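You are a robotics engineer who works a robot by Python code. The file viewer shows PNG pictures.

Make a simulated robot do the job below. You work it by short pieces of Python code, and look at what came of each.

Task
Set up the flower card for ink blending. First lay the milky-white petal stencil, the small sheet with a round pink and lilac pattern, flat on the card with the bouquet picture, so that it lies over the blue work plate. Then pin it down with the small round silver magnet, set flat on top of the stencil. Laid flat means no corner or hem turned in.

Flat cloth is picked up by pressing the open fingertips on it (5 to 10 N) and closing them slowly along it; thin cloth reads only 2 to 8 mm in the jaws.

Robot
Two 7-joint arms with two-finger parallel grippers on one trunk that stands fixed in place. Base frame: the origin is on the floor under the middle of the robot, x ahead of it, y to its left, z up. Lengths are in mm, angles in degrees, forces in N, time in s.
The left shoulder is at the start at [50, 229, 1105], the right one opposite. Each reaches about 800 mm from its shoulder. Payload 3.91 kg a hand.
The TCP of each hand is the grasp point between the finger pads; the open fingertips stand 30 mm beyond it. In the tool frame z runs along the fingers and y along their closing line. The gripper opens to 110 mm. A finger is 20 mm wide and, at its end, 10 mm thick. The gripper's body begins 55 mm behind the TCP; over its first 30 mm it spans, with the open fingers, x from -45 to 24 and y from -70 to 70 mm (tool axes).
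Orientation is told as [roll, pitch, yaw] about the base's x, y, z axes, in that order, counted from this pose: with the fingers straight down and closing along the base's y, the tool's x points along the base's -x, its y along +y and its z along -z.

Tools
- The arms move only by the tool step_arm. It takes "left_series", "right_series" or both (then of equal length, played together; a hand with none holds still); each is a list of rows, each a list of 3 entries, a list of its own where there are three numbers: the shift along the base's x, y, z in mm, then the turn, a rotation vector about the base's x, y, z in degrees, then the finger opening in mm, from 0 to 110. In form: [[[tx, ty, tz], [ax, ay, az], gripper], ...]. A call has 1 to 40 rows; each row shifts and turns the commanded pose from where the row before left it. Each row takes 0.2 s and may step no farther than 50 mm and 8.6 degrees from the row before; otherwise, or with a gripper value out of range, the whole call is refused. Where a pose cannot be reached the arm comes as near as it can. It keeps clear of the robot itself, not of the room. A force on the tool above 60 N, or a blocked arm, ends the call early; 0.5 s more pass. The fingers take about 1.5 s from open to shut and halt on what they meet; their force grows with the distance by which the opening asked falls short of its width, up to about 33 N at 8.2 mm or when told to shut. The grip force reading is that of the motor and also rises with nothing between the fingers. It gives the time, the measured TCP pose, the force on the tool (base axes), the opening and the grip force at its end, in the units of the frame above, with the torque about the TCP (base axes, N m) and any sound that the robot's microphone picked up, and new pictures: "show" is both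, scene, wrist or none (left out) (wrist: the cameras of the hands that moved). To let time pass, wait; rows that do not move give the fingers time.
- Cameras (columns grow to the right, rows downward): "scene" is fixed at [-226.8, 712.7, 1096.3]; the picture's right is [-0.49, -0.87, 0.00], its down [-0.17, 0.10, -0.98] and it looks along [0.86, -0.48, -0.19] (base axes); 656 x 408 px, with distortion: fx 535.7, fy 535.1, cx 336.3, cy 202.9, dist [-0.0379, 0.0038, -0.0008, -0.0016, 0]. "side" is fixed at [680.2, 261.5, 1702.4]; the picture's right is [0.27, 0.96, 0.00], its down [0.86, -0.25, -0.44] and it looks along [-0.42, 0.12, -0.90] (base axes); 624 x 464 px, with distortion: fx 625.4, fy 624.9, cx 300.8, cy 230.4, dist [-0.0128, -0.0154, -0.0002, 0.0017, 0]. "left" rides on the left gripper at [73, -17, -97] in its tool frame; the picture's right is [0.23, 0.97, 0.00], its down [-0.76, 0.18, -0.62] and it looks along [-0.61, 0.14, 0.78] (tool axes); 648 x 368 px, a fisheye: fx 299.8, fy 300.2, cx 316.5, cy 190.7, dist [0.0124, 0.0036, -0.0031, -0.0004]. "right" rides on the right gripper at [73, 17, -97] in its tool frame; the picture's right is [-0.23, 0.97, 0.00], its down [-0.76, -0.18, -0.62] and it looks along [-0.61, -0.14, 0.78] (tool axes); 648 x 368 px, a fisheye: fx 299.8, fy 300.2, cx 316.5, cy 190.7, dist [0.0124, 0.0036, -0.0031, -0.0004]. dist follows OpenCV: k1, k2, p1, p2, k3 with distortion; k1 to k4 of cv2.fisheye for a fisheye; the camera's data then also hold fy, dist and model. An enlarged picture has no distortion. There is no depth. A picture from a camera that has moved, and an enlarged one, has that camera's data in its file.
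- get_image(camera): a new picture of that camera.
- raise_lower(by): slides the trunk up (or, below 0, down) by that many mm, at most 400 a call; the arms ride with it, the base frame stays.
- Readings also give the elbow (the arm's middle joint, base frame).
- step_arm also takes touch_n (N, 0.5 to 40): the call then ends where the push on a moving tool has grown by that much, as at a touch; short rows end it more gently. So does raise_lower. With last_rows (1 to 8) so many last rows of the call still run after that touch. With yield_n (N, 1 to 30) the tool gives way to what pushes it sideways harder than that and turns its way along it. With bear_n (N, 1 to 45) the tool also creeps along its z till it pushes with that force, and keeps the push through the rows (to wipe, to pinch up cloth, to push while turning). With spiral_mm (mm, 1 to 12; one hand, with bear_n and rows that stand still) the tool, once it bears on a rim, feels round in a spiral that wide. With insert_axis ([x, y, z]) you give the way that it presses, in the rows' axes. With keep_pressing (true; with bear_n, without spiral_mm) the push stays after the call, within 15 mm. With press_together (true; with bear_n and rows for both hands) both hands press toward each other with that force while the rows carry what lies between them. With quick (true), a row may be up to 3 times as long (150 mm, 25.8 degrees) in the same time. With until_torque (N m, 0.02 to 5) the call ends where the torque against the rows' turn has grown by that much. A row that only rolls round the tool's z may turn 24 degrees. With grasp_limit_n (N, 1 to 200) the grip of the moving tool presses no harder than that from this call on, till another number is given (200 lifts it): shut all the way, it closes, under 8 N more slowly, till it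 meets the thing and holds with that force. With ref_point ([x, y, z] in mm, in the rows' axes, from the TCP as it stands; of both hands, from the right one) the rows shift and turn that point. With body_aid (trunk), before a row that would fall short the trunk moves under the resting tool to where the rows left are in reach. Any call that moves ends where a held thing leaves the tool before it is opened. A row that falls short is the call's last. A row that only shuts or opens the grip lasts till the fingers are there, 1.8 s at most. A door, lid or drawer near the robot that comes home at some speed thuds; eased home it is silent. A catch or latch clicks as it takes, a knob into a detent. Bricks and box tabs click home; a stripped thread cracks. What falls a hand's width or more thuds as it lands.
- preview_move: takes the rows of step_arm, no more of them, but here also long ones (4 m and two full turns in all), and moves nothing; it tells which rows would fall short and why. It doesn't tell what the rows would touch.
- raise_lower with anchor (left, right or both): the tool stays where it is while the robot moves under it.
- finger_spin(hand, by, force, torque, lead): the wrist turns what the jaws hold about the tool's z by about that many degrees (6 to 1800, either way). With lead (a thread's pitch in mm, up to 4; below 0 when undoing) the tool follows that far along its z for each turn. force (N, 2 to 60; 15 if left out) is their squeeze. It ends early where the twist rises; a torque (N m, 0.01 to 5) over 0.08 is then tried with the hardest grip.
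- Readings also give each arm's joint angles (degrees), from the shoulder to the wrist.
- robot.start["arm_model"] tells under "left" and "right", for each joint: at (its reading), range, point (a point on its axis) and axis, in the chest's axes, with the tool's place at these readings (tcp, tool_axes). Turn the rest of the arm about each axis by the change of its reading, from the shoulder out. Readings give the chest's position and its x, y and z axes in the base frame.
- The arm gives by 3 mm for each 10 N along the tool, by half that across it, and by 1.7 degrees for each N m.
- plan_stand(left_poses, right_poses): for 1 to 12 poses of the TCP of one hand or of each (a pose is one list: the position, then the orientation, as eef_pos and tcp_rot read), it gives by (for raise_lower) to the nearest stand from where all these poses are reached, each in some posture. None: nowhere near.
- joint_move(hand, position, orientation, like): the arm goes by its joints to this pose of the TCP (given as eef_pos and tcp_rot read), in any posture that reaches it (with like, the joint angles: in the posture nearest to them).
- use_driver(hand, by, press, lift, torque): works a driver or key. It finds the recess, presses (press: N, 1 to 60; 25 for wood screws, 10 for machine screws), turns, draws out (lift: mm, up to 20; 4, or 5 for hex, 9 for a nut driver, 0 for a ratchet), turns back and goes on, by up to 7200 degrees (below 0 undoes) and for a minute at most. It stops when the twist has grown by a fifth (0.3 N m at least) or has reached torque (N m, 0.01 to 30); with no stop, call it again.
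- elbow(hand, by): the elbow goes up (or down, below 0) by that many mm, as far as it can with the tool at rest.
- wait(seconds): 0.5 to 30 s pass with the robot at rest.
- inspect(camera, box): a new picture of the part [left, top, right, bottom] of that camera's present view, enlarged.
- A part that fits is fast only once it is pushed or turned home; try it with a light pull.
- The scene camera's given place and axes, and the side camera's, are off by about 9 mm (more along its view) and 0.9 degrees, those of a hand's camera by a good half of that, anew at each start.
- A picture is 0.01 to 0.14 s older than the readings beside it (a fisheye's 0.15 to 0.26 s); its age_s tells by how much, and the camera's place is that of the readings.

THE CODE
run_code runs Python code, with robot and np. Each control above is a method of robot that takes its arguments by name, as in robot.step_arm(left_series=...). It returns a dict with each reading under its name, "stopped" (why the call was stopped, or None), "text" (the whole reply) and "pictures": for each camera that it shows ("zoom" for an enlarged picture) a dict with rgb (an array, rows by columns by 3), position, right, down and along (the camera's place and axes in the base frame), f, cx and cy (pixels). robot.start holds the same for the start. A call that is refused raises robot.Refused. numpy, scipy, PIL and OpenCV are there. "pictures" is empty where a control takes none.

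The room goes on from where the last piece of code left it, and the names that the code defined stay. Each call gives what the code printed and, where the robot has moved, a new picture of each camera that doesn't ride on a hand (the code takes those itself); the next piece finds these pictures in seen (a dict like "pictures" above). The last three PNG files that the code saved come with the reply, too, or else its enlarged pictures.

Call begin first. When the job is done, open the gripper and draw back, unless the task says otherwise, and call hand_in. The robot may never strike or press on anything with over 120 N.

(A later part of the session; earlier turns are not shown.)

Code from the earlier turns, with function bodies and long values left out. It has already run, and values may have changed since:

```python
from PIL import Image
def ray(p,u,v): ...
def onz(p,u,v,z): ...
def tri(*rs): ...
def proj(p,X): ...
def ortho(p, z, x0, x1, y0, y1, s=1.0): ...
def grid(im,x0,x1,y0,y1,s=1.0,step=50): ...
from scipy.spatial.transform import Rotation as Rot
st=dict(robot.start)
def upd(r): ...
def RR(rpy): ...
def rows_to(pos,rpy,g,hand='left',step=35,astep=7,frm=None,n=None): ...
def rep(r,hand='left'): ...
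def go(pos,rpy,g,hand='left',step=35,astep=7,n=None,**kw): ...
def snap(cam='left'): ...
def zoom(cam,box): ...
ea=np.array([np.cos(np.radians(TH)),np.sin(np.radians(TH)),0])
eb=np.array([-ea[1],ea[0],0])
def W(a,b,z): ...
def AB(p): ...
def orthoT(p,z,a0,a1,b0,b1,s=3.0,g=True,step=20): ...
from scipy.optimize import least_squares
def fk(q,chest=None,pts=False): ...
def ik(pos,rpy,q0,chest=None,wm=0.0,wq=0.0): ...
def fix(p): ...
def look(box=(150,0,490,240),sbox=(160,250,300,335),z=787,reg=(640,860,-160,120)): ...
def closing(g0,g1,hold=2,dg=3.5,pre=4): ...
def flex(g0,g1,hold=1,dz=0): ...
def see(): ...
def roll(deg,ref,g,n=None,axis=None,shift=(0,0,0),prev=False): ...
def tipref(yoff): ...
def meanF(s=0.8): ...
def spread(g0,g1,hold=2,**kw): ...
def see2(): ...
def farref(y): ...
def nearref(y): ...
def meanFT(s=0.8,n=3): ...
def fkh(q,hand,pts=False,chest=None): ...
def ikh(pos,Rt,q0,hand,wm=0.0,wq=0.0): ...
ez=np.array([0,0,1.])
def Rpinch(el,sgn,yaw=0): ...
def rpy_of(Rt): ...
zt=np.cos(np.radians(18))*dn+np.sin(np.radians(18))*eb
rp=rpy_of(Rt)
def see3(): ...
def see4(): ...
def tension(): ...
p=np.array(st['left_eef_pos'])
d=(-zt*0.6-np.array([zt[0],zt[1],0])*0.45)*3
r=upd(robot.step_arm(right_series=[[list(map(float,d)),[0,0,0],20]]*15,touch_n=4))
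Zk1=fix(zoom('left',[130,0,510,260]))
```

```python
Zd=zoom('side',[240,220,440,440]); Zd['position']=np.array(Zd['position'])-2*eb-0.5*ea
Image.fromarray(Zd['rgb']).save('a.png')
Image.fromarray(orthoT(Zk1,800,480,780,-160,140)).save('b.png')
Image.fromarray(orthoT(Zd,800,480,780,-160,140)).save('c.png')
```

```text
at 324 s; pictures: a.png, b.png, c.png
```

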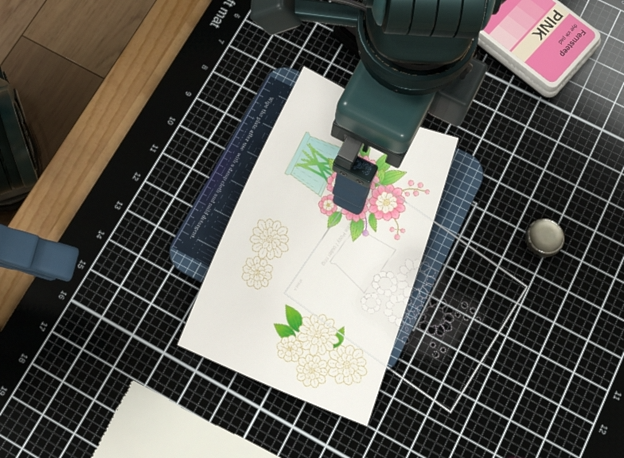

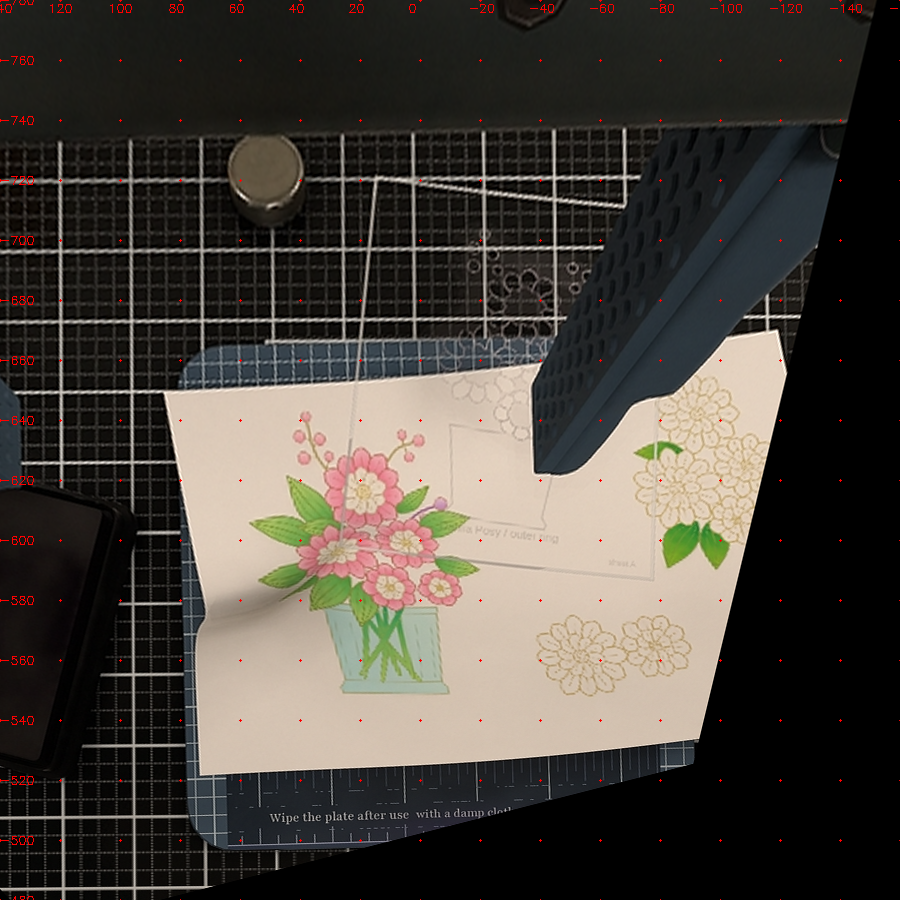

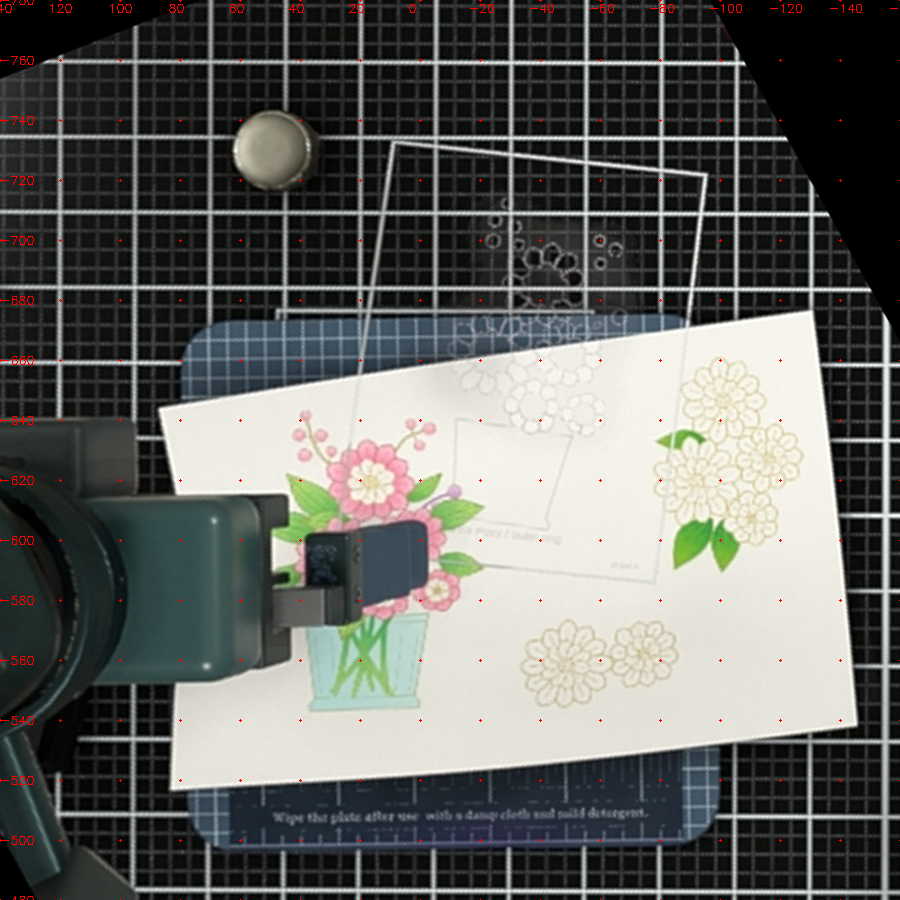

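```python
go(W(543,-3,875),[0,0,46.2],100,step=15)
r=go(W(543,-3,826),[0,0,46.2],100,step=2,touch_n=2.5)
meanF(2)
Za=zoom('scene',[220,255,400,360]); Zb=zoom('left',[130,0,510,260])
go(W(543,-3,875),[0,0,46.2],100,step=3)
robot.wait(seconds=1)
Zc=zoom('scene',[220,255,400,360])
```

```text
t 325.4 stopped None pos [386. 382. 876.] rot [ 0.2  0.1 46.2] F [-0.8 -0.3  0. ] T [0.0, -0.01, 0.0] w 99.7 gf 0.1
t 331.0 stopped None pos [385.6 383.8 826.6] rot [ 0.2  0.2 46.2] F [-0.6  0.2  0.2] T [0.04, 0.02, 0.0] w 99.7 gf 0.1
[544.   -1.4 826.8] F [-0.13, 0.07, 0.39]
t 337.0 stopped None pos [386.2 380.5 874.6] rot [-0.1 -0.3 46.1] F [0.8 0.2 0.1] T [-0.03, -0.02, 0.01] w 99.7 gf 0.1
at 338 s; pictures: scene, side, 534_zoom.png, 535_zoom.png, 538_zoom.png
```

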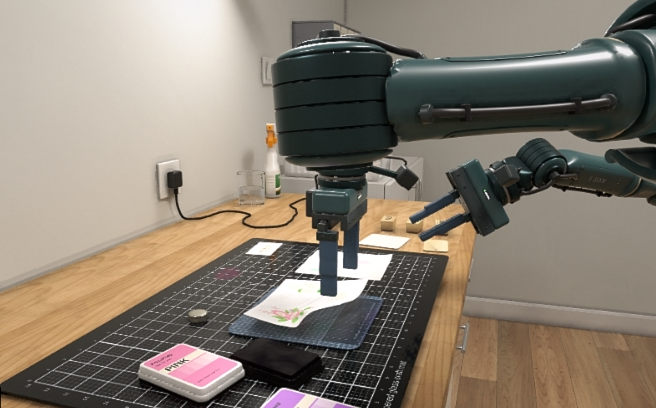

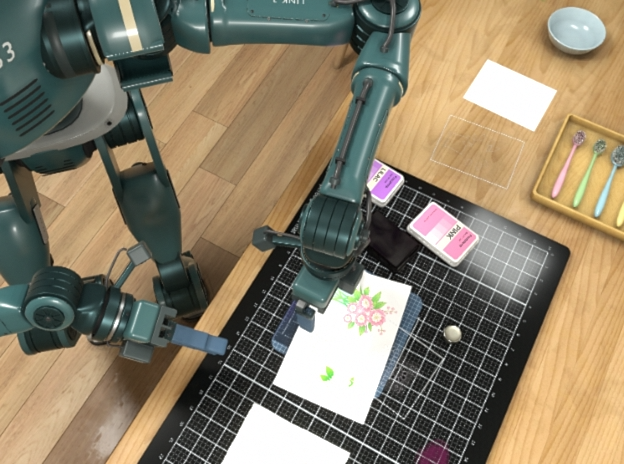

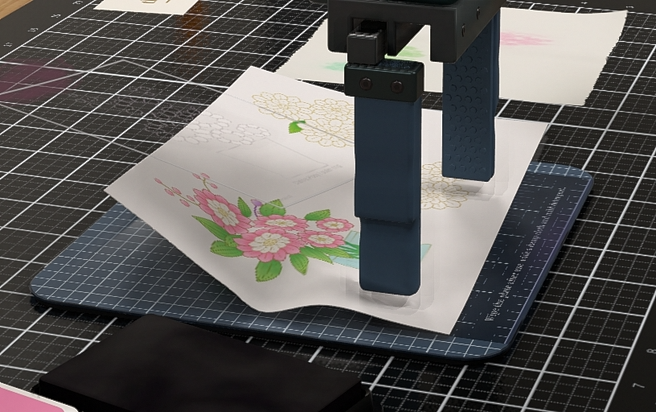

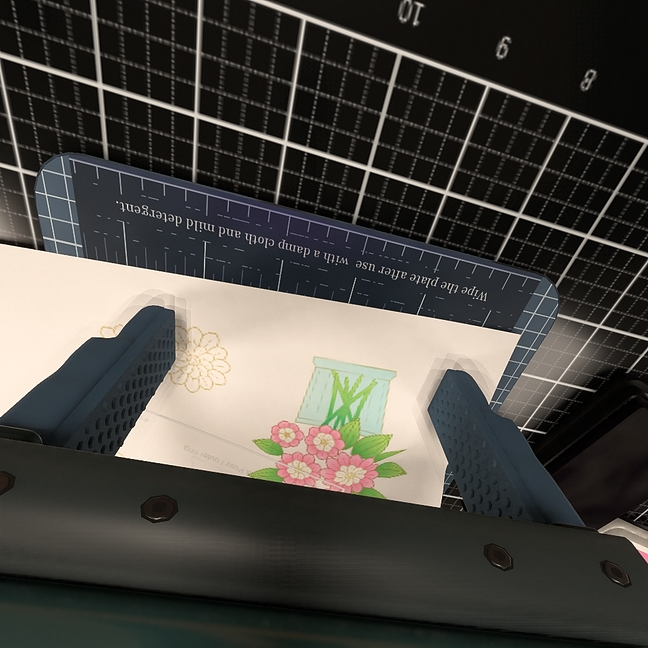

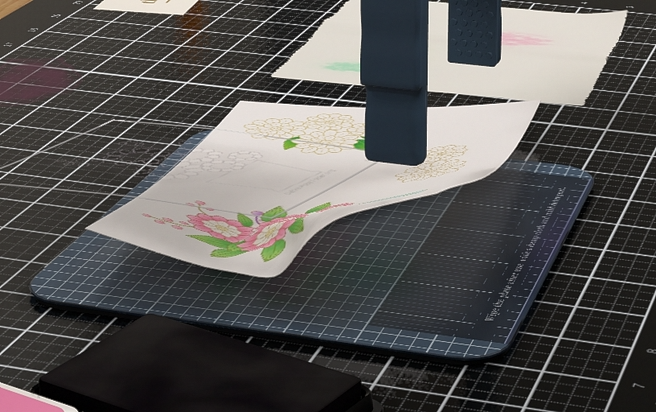

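```python
go(W(585,48,875),[0,0,-43.8],84,step=15)
Z0=zoom('scene',[220,255,400,360])
r=go(W(585,48,825),[0,0,-43.8],84,step=2,touch_n=3)
meanFT()
Za=zoom('scene',[220,255,400,360]); Zb=zoom('left',[130,0,510,260])
```

```text
t 341.0 stopped None pos [379.8 447.8 874.1] rot [ -0.2  -0.2 -44. ] F [0.4 0.6 0.9] T [-0.02, -0.01, -0.01] w 83.7 gf 0.0
t 346.5 stopped None pos [379.4 447.7 825.8] rot [ -0.1   0.  -43.7] F [-0.6  0.7  1.7] T [0.01, 0.02, -0.03] w 84.2 gf 0.3
[584.8  48.3 825.7] F [0.03, 0.11, 1.4] T [0.012, -0.031, 0.0] w 84.1
at 348 s; pictures: scene, side, 541_zoom.png, 546_zoom.png, 547_zoom.png
```

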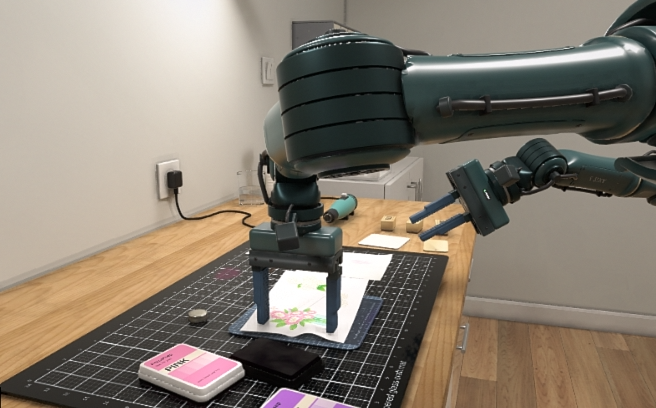

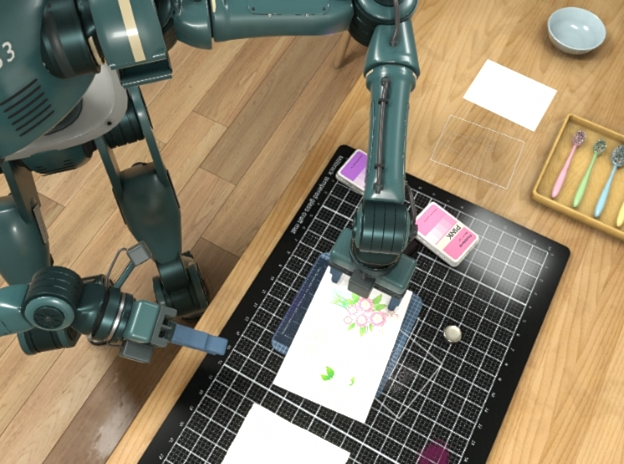

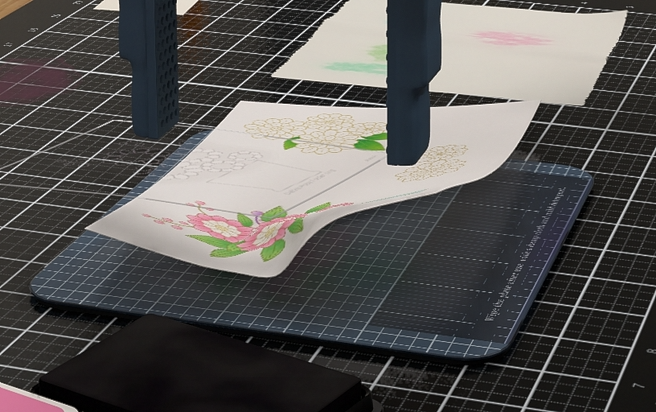

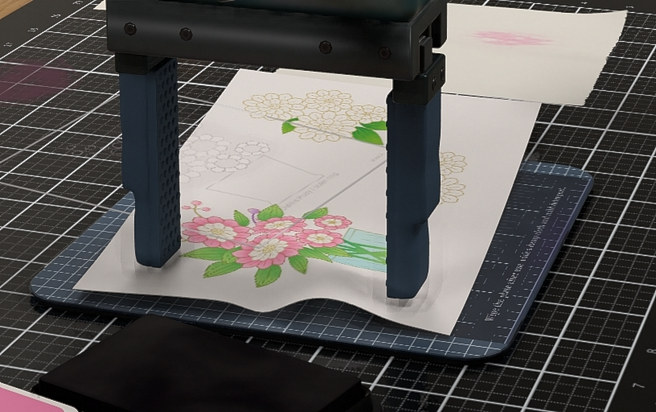

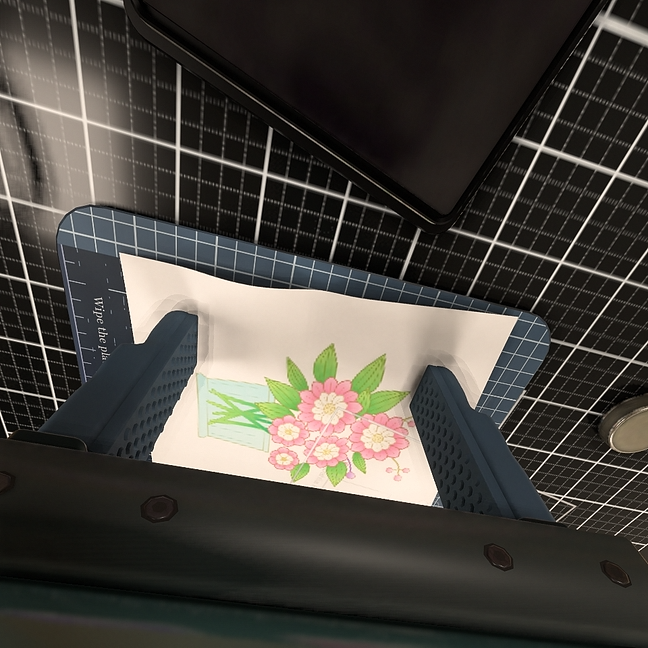

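```python
r=upd(robot.step_arm(left_series=[[[0,0,-0.5],[0,0,0],84]]*4,touch_n=1.0)); 
meanF(3)
Za=zoom('scene',[220,255,400,360])
go(W(585,48,865),[0,0,-43.8],84,step=3)
robot.wait(seconds=1)
Zc=zoom('scene',[220,255,400,360]); Zb=zoom('right',[200,0,420,160])
```

```text
[585.7  47.3 823.4] F [-0.01, 0.04, 1.1]
t 355.3 stopped None pos [379.1 449.7 864.2] rot [ -0.1   0.  -43.7] F [0.4 0.4 0.2] T [0.01, -0.02, 0.0] w 83.8 gf 0.1
at 356 s; pictures: scene, side, 551_zoom.png, 554_zoom.png, 555_zoom.png
```

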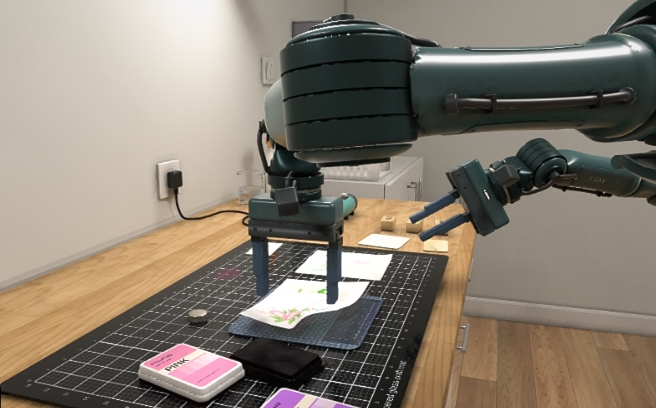

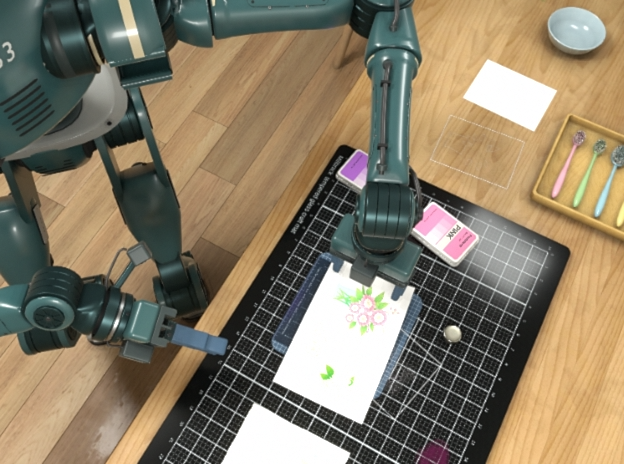

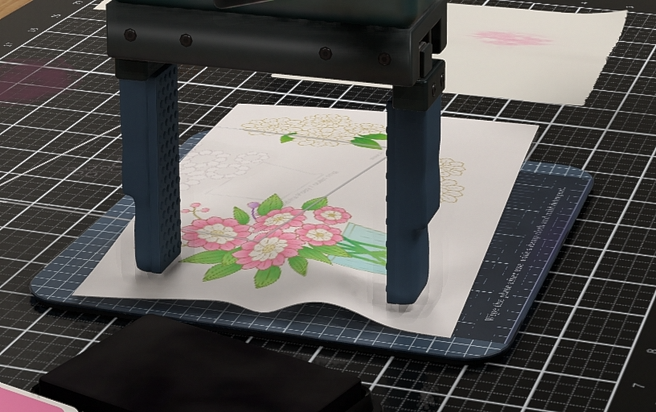

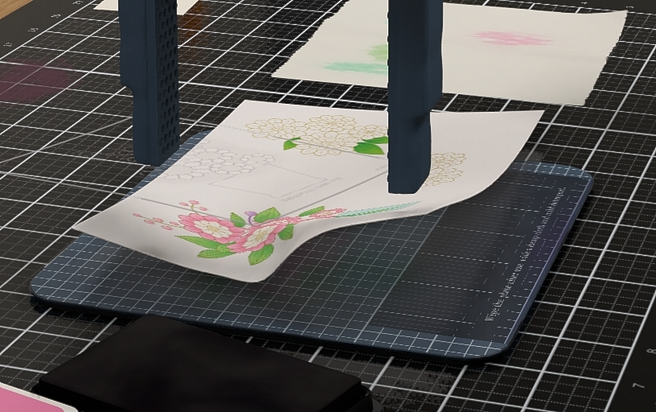

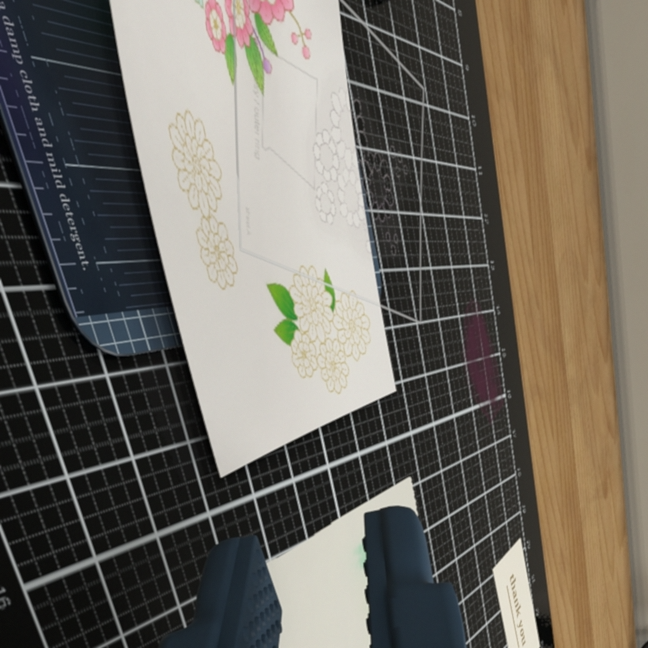

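```python
go(W(690,-30,900),[0,0,46.2],50,step=20)
upd(robot.wait(seconds=0.6))
P=fix(snap()); Z=fix(zoom('left',[130,0,510,260]))
Image.fromarray(orthoT(Z,787,580,800,-160,120)).save('a.png')
Zs=zoom('scene',[160,250,300,335]); Image.fromarray(Zs['rgb']).save('b.png')
```

```text
t 359.4 stopped None pos [509.1 464.9 901.1] rot [ 0.4  0.2 46.2] F [ 1.  -0.9  0.4] T [-0.02, 0.04, 0.0] w 49.7 gf 0.0
at 360 s; pictures: scene, side, a.png, b.png
```

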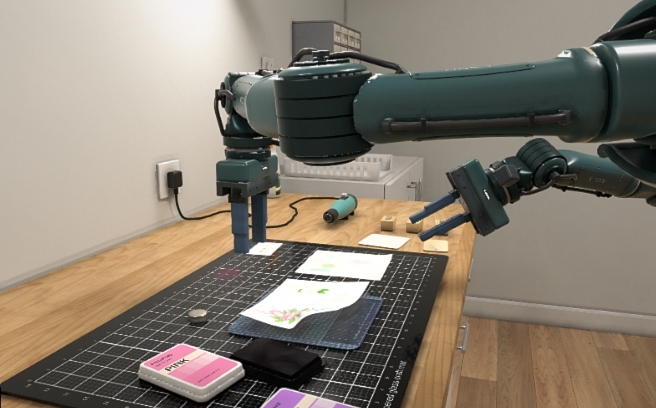

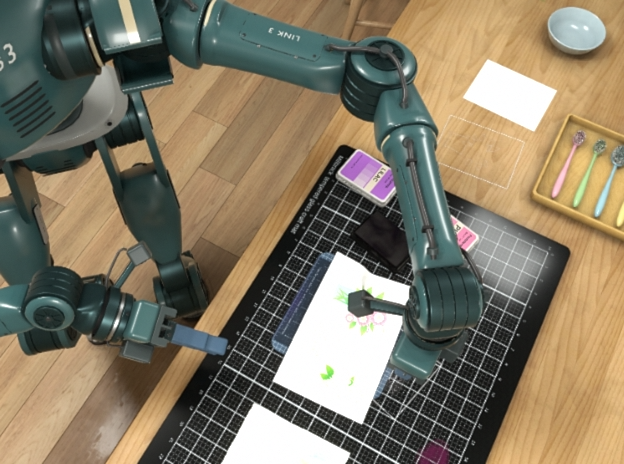

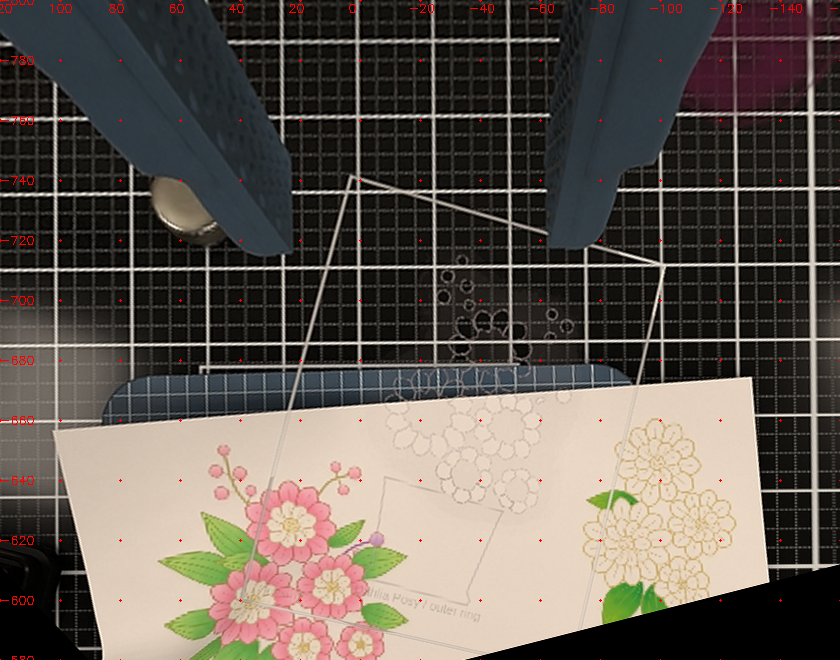

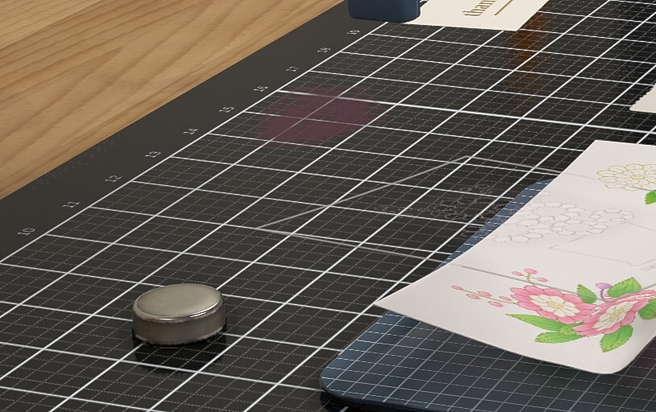

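```python
go(W(704,-44,835),[0,0,30],50,step=12)
r=upd(robot.step_arm(left_series=[[[0,0,-1.5],[0,0,0],50]]*7+[[[0,0,-0.7],[0,0,0],50]]*14,touch_n=1.8)); rep(r); meanFT()
Zs=zoom('scene',[160,250,300,335])
rows=rows_to(W(740,-48,st['left_eef_pos'][2]),[0,0,36],50,n=12)
r=upd(robot.step_arm(left_series=rows,bear_n=3)); rep(r); print(AB(r['left_eef_pos']))
Zs=zoom('scene',[160,250,360,360]); zoom('left',[130,0,510,260])
```

```text
t 361.6 stopped None pos [528.9 466.5 834.9] rot [-0.1  0.3 30.2] F [-0.2 -0.2  0. ] T [0.02, 0.0, -0.02] w 49.7 gf 0.0
t 365.9 stopped stopped in row 19 (left hand): the force on the tool changed by as much as was asked; the commanded pose now lies on the row's line, as far along as the tool got pos [529.4 468.  818.1] rot [-0.1  0.3 30.4] F [-0.7  0.2  1. ] T [-0.04, 0.02, -0.01] w 49.7 gf 0.1
[705.2 -43.3 818.1] F [0.25, 0.17, 1.2] T [-0.038, 0.005, 0.003] w 49.7
t 370.2 stopped None pos [556.  487.1 816.9] rot [ 0.  -0.1 35.7] F [-0.9 -0.4  2.4] T [-0.02, 0.0, 0.02] w 49.7 gf 0.0
[737.6 -48.7 816.9]
at 370 s; pictures: scene, side, 568_zoom.png, 570_zoom.png, 571_zoom.png
```

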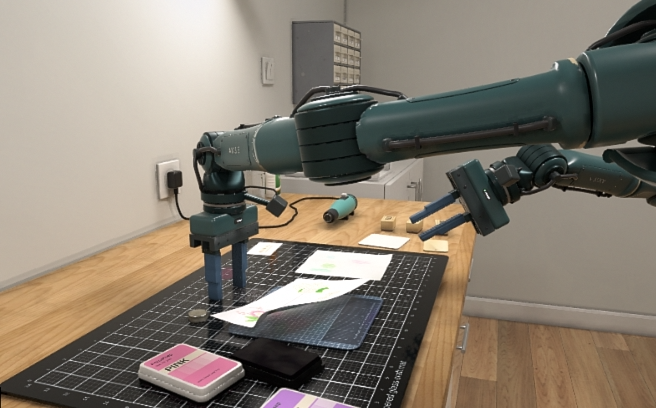

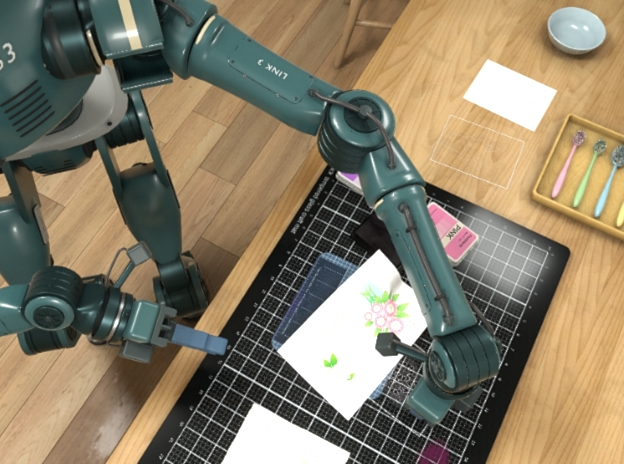

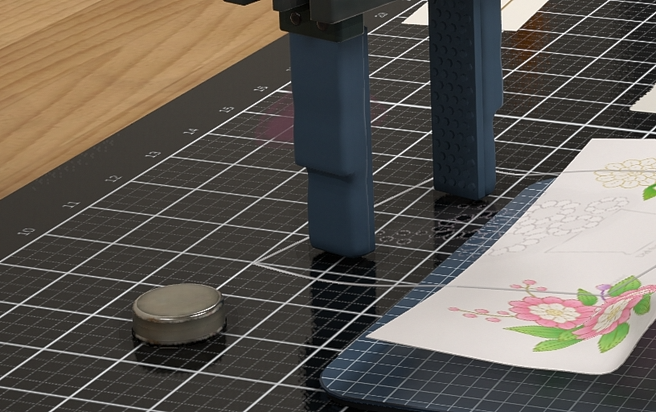

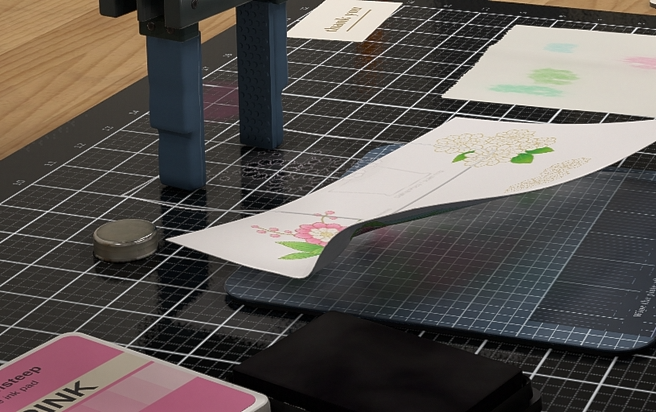

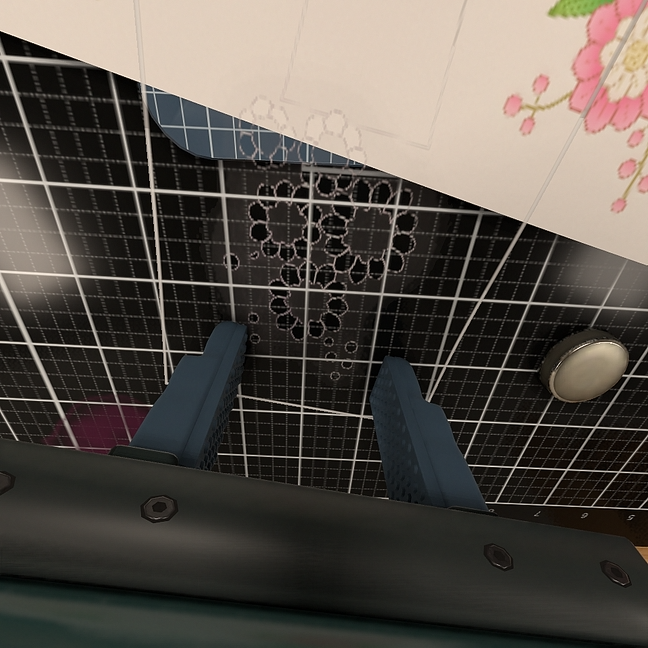

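```python
def sidez(box):
    Z=zoom('side',box); Z['position']=np.array(Z['position'])-2*eb-0.5*ea; return Z
Zd=sidez([230,230,450,440]); Zr=zoom('right',[200,0,420,180]); Zs=zoom('scene',[270,240,400,340])
```

```text
at 370 s; pictures: 573_zoom.png, 574_zoom.png, 575_zoom.png
```

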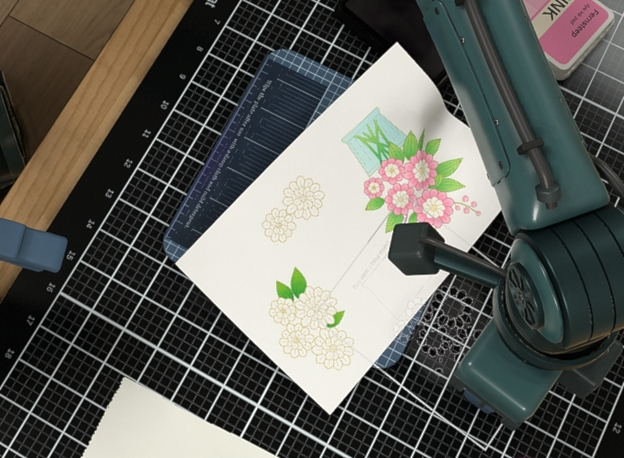

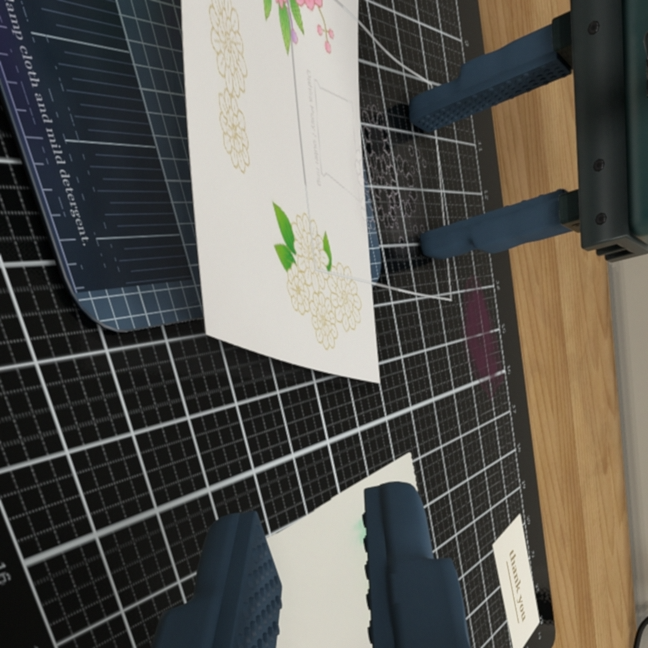

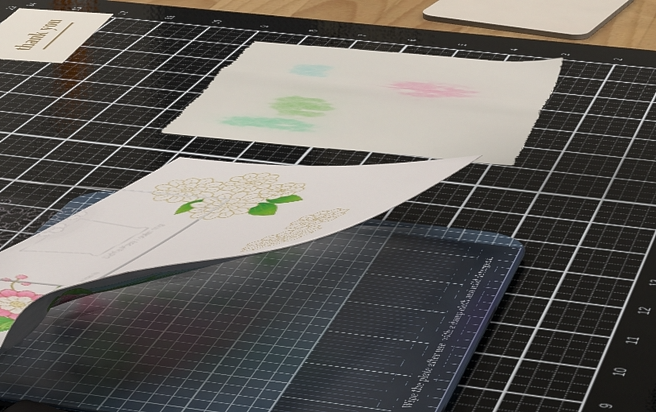

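```python
C1=zoom('scene',[380,235,460,285]); C2=zoom('scene',[220,225,300,275]); C3=zoom('scene',[330,350,424,408])
```

```text
at 370 s; pictures: 576_zoom.png, 577_zoom.png, 578_zoom.png
```

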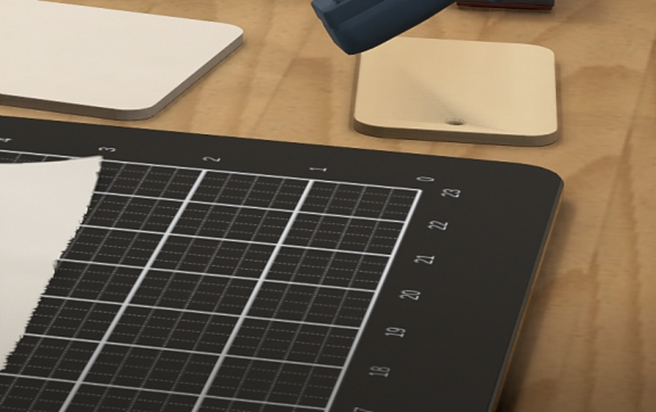

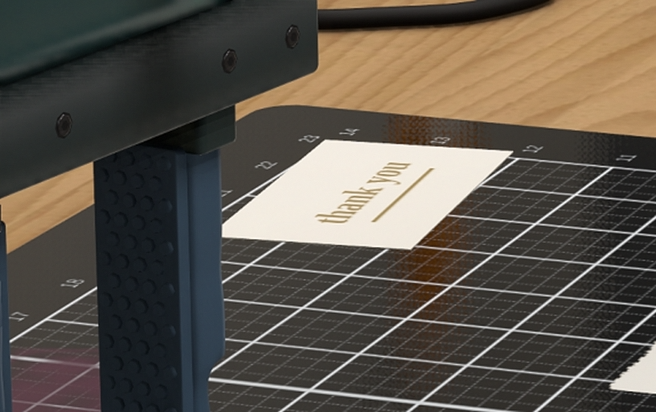

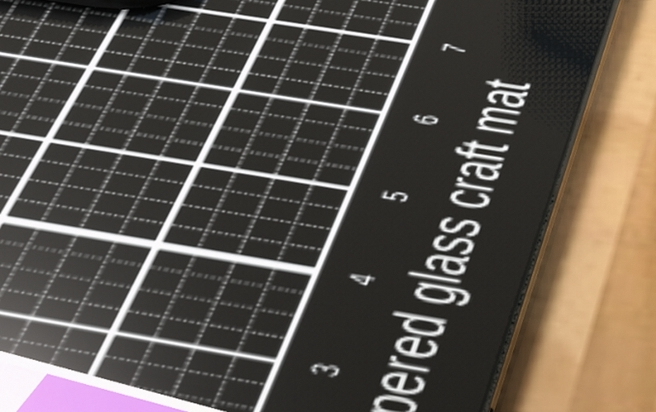

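```python
C4=zoom('scene',[0,330,120,405]); C5=zoom('scene',[120,275,200,325])
```

```text
at 370 s; pictures: 579_zoom.png, 580_zoom.png
```

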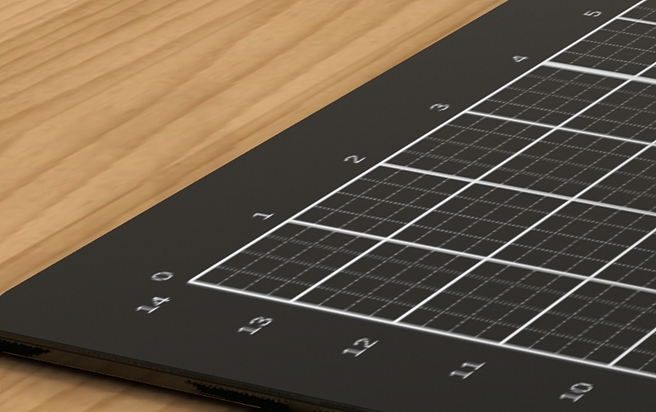

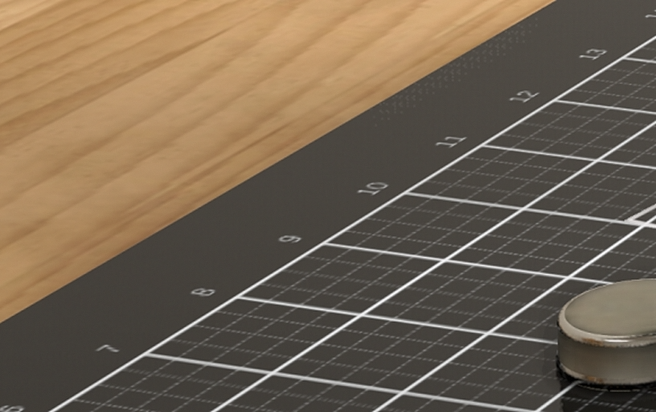

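```python
def GP(i,j): return W(811-25.4*(14-i),-51+25.4*(12-j),786.6)
obs=[(C1,(420,190),GP(0,23)),(C1,(205,171),GP(2,23)),(C2,(612,167),GP(11,23)),(C3,(317,270),GP(0,4)),(C3,(410,39),GP(0,7)),(C4,(190,282),GP(14,0)),(C4,(544,63),GP(14,4)),(C4,(612,365),GP(10,0)),(C5,(556,100),GP(14,12)),(C5,(146,354),GP(14,7))]
def camadj(p,x):
    p=dict(p); R=Rot.from_rotvec(np.radians(x[3:]))
    p['position']=np.array(p['position'])+x[:3]
    for k in ('right','down','along'): p[k]=R.apply(np.array(p[k]))
    return p
def res(x): return np.r_[np.concatenate([(proj(camadj(c,x),X)[0]-np.array(uv))/c['f']*600 for c,uv,X in obs]),x[:3]/30]
sol=least_squares(res,np.zeros(6)); XS=sol.x; print(XS.round(2).tolist(),np.abs(sol.fun[:-3]).max())
def scenez(box): return camadj(zoom('scene',box),XS)
Zs2=camadj(Zs,XS)
for nm,u1,u2 in [('near R',(176,264),(479,156)),('far R',(330,415),(180,157)),('leaf',(276,281),(248,213))]:
    x,e=tri(ray(Zd,*u1),ray(Zs2,*u2)); print(nm,AB(x),np.round(e,1))
print(AB(onz(Zd,398,42,825)))
```

```text
[5.42, -0.09, -0.08, -0.1, 0.58, 1.03] 0.49743419599371935
near R [ 519.3 -104.   816.8] [0.3 0.3]
far R [ 651.9 -136.2  790.8] [0.1 0.1]
leaf [590.1 -73.8 797.1] [10.2 10.2]
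[577.7 108.9 825. ]
at 370 s; pictures: none, as the robot has not moved
```

```python
s=np.radians(29)
fa=Rot.from_rotvec(ez*np.radians(-14)).apply(ea); fb=np.cross(ez,fa)
ny=np.sin(s)*fa+np.cos(s)*ez; dn=np.cos(s)*fa-np.sin(s)*ez
zt=np.cos(np.radians(24))*dn+np.sin(np.radians(24))*fb
Rt=np.stack([np.cross(ny,zt),ny,zt],1); rp=rpy_of(Rt)
cor=W(519.3,-104,816.8)
tipc=cor+21*fa+27*fb; tipc[2]=812.5
zh=np.array([zt[0],zt[1],0]); zh/=np.linalg.norm(zh)
tip0=tipc-36*zh; tip0[2]=818
print(AB(tipc),AB(tip0),rp)
def lowest(T,Rt,g):
    pts=[T+Rt@np.array([x,y,z]) for x in(-45,24) for y in(-60,60) for z in(-55,-85)]
    tp=[T+Rt@np.array([x,-g/2-10,30]) for x in(-10,10)]
    return min(p[2] for p in pts),min(p[2] for p in tp)
print(lowest(tipc-30*zt,Rt,16))
print(robot.preview_move(right_series=rows_to(tipc-30*zt,rp,16,hand='right'))['text'])
go(tip0-30*zt+ez*15,rp,16,hand='right',step=12)
go(tip0-30*zt,rp,16,hand='right',step=4,touch_n=4)
r=upd(robot.wait(seconds=0.6)); print(AB(r['right_eef_pos']),r['right_joint angles'])
see3()
```

```text
[546.2 -82.9 812.5] [511.1 -91.  818. ] [ 63.1  11.4 -37.7]
(np.float64(788.7954031292785), np.float64(794.7849468967923))
right hand would fall short: row 4 (row 4: joint 5 at its end (1 is at the shoulder); short by 28.0 mm and 2.0 degrees; another posture of the arm reaches the last pose; with body_aid the robot looks for a place from which the rows are in reach)
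t 371.9 stopped None pos [415.  257.6 857.7] rot [ 62.3  10.8 -35.7] F [-0.2 -0.4 -0.4] T [0.01, 0.01, 0.01] w 16.1 gf 0.1
t 373.8 stopped None pos [418.4 263.1 847.8] rot [ 62.   11.7 -36. ] F [ 0.1 -0.2 -0.1] T [0.0, 0.03, -0.02] w 16.1 gf 0.0
[ 481.8 -109.7  847.8] [50.1, -5.6, -80.5, 84.6, -163.7, 41.6, -39.9]
at 374 s; pictures: scene, side, 585_zoom.png, 586_zoom.png, 587_zoom.png
```

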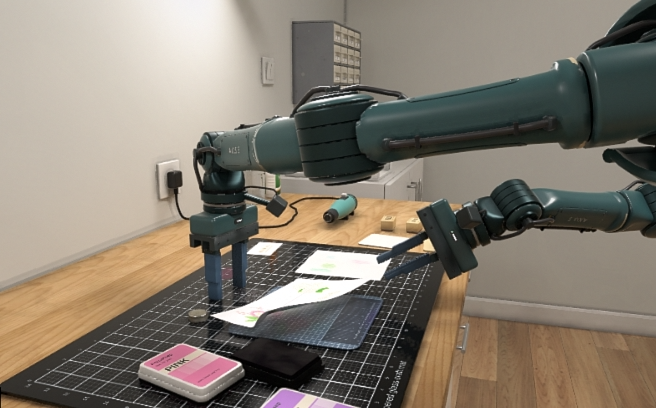

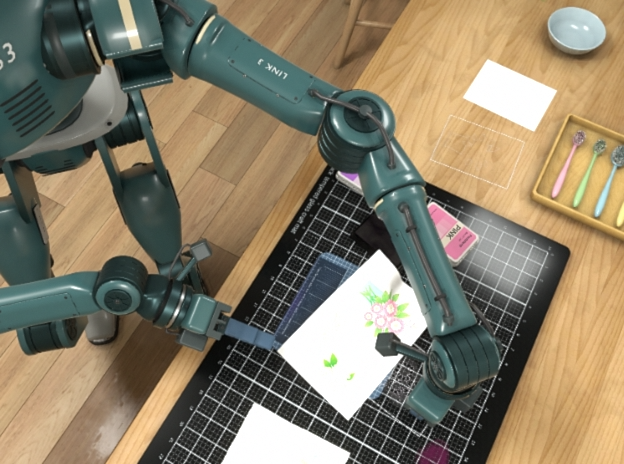

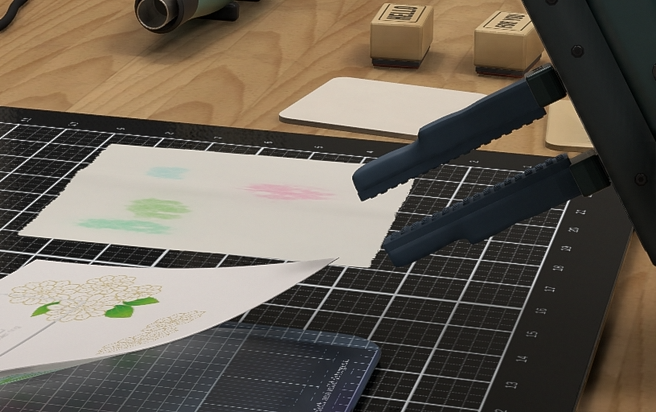

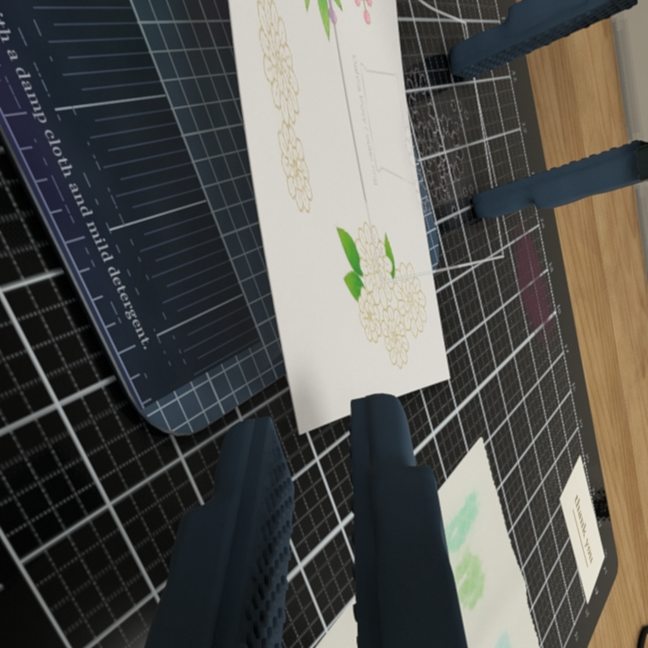

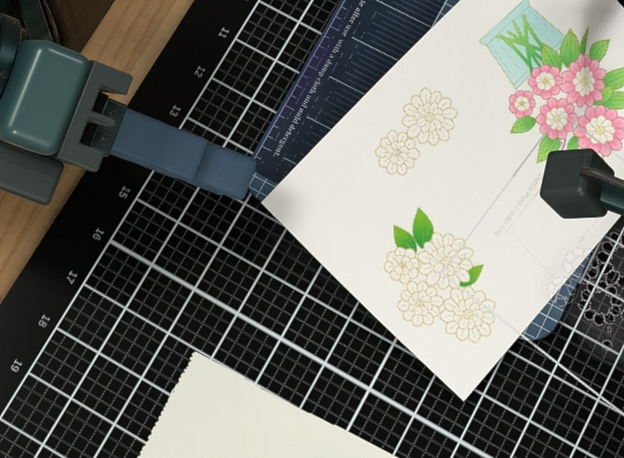

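```python
Rt=Rpinch(32,1,27); rp=rpy_of(Rt); zt=Rt[:,2]; ny=Rt[:,1]
zh=np.array([zt[0],zt[1],0]); zh/=np.linalg.norm(zh)
tipc=cor+22*fa+30*fb; tipc[2]=812.5
tip0=tipc-44*zh; tip0[2]=820
print(AB(tipc),AB(tip0),lowest(tipc-30*zt,Rt,18))
print(ikh(tipc-30*zt,Rt,np.array(st['right_joint angles']),'right',wm=1.0))
upd(robot.wait(seconds=0.5))
rows=rows_to(tip0-30*zt+ez*15,rp,18,hand='right',astep=3)
print(robot.preview_move(right_series=rows+rows_to(tip0-30*zt,rp,18,frm=(tip0-30*zt+ez*15,rp))+rows_to(tipc-30*zt,rp,18,frm=(tip0-30*zt,rp),step=10))['text'])
```

```text
[547.9 -80.2 812.5] [ 508.7 -100.2  820. ] (np.float64(806.6602516904369), np.float64(796.3870861730279))
(array([  62.5,  -13.9,  -89.8,   63.6, -129.6,   27.2,  -75.1]), np.float64(0.007207822939253202))
every row is in reach
at 375 s; pictures: scene, side
```

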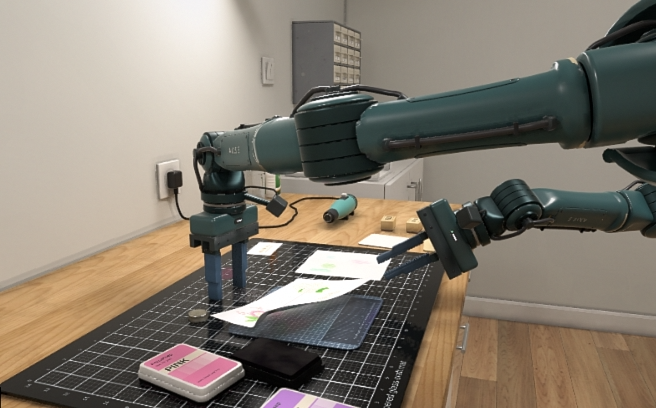

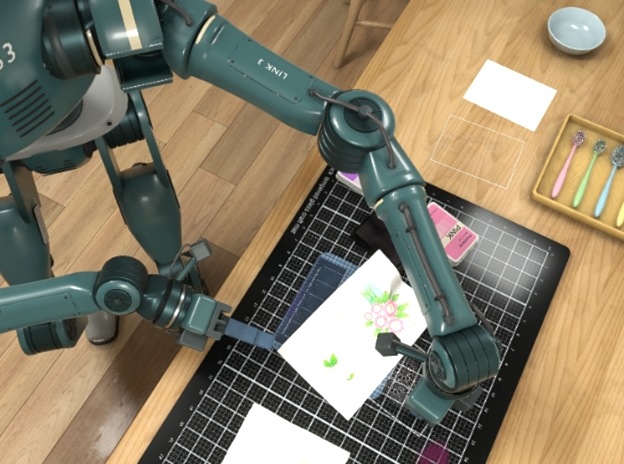

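```python
go(tip0-30*zt+ez*15,rp,18,hand='right',astep=3)
go(tip0-30*zt,rp,18,hand='right',step=4,touch_n=4)
r=upd(robot.wait(seconds=0.6)); print(AB(r['right_eef_pos']),AB(tip0-30*zt),r['right_joint angles'])
see3()
```

```text
t 376.9 stopped None pos [419.2 264.5 849.4] rot [ 58.1  -0.2 -18.1] F [-0.1 -0.2  0.2] T [0.01, 0.0, -0.02] w 18.0 gf 0.0
t 378.2 stopped None pos [423.1 264.9 836.3] rot [ 57.9   0.  -18. ] F [-0.1  0.2  0.2] T [-0.01, 0.0, 0.02] w 18.0 gf 0.1
[ 486.4 -111.9  836.3] [ 486.  -111.7  835.9] [65.3, -4.9, -92.9, 78.1, -137.0, 29.2, -62.9]
at 379 s; pictures: scene, side, 595_zoom.png, 596_zoom.png, 597_zoom.png
```

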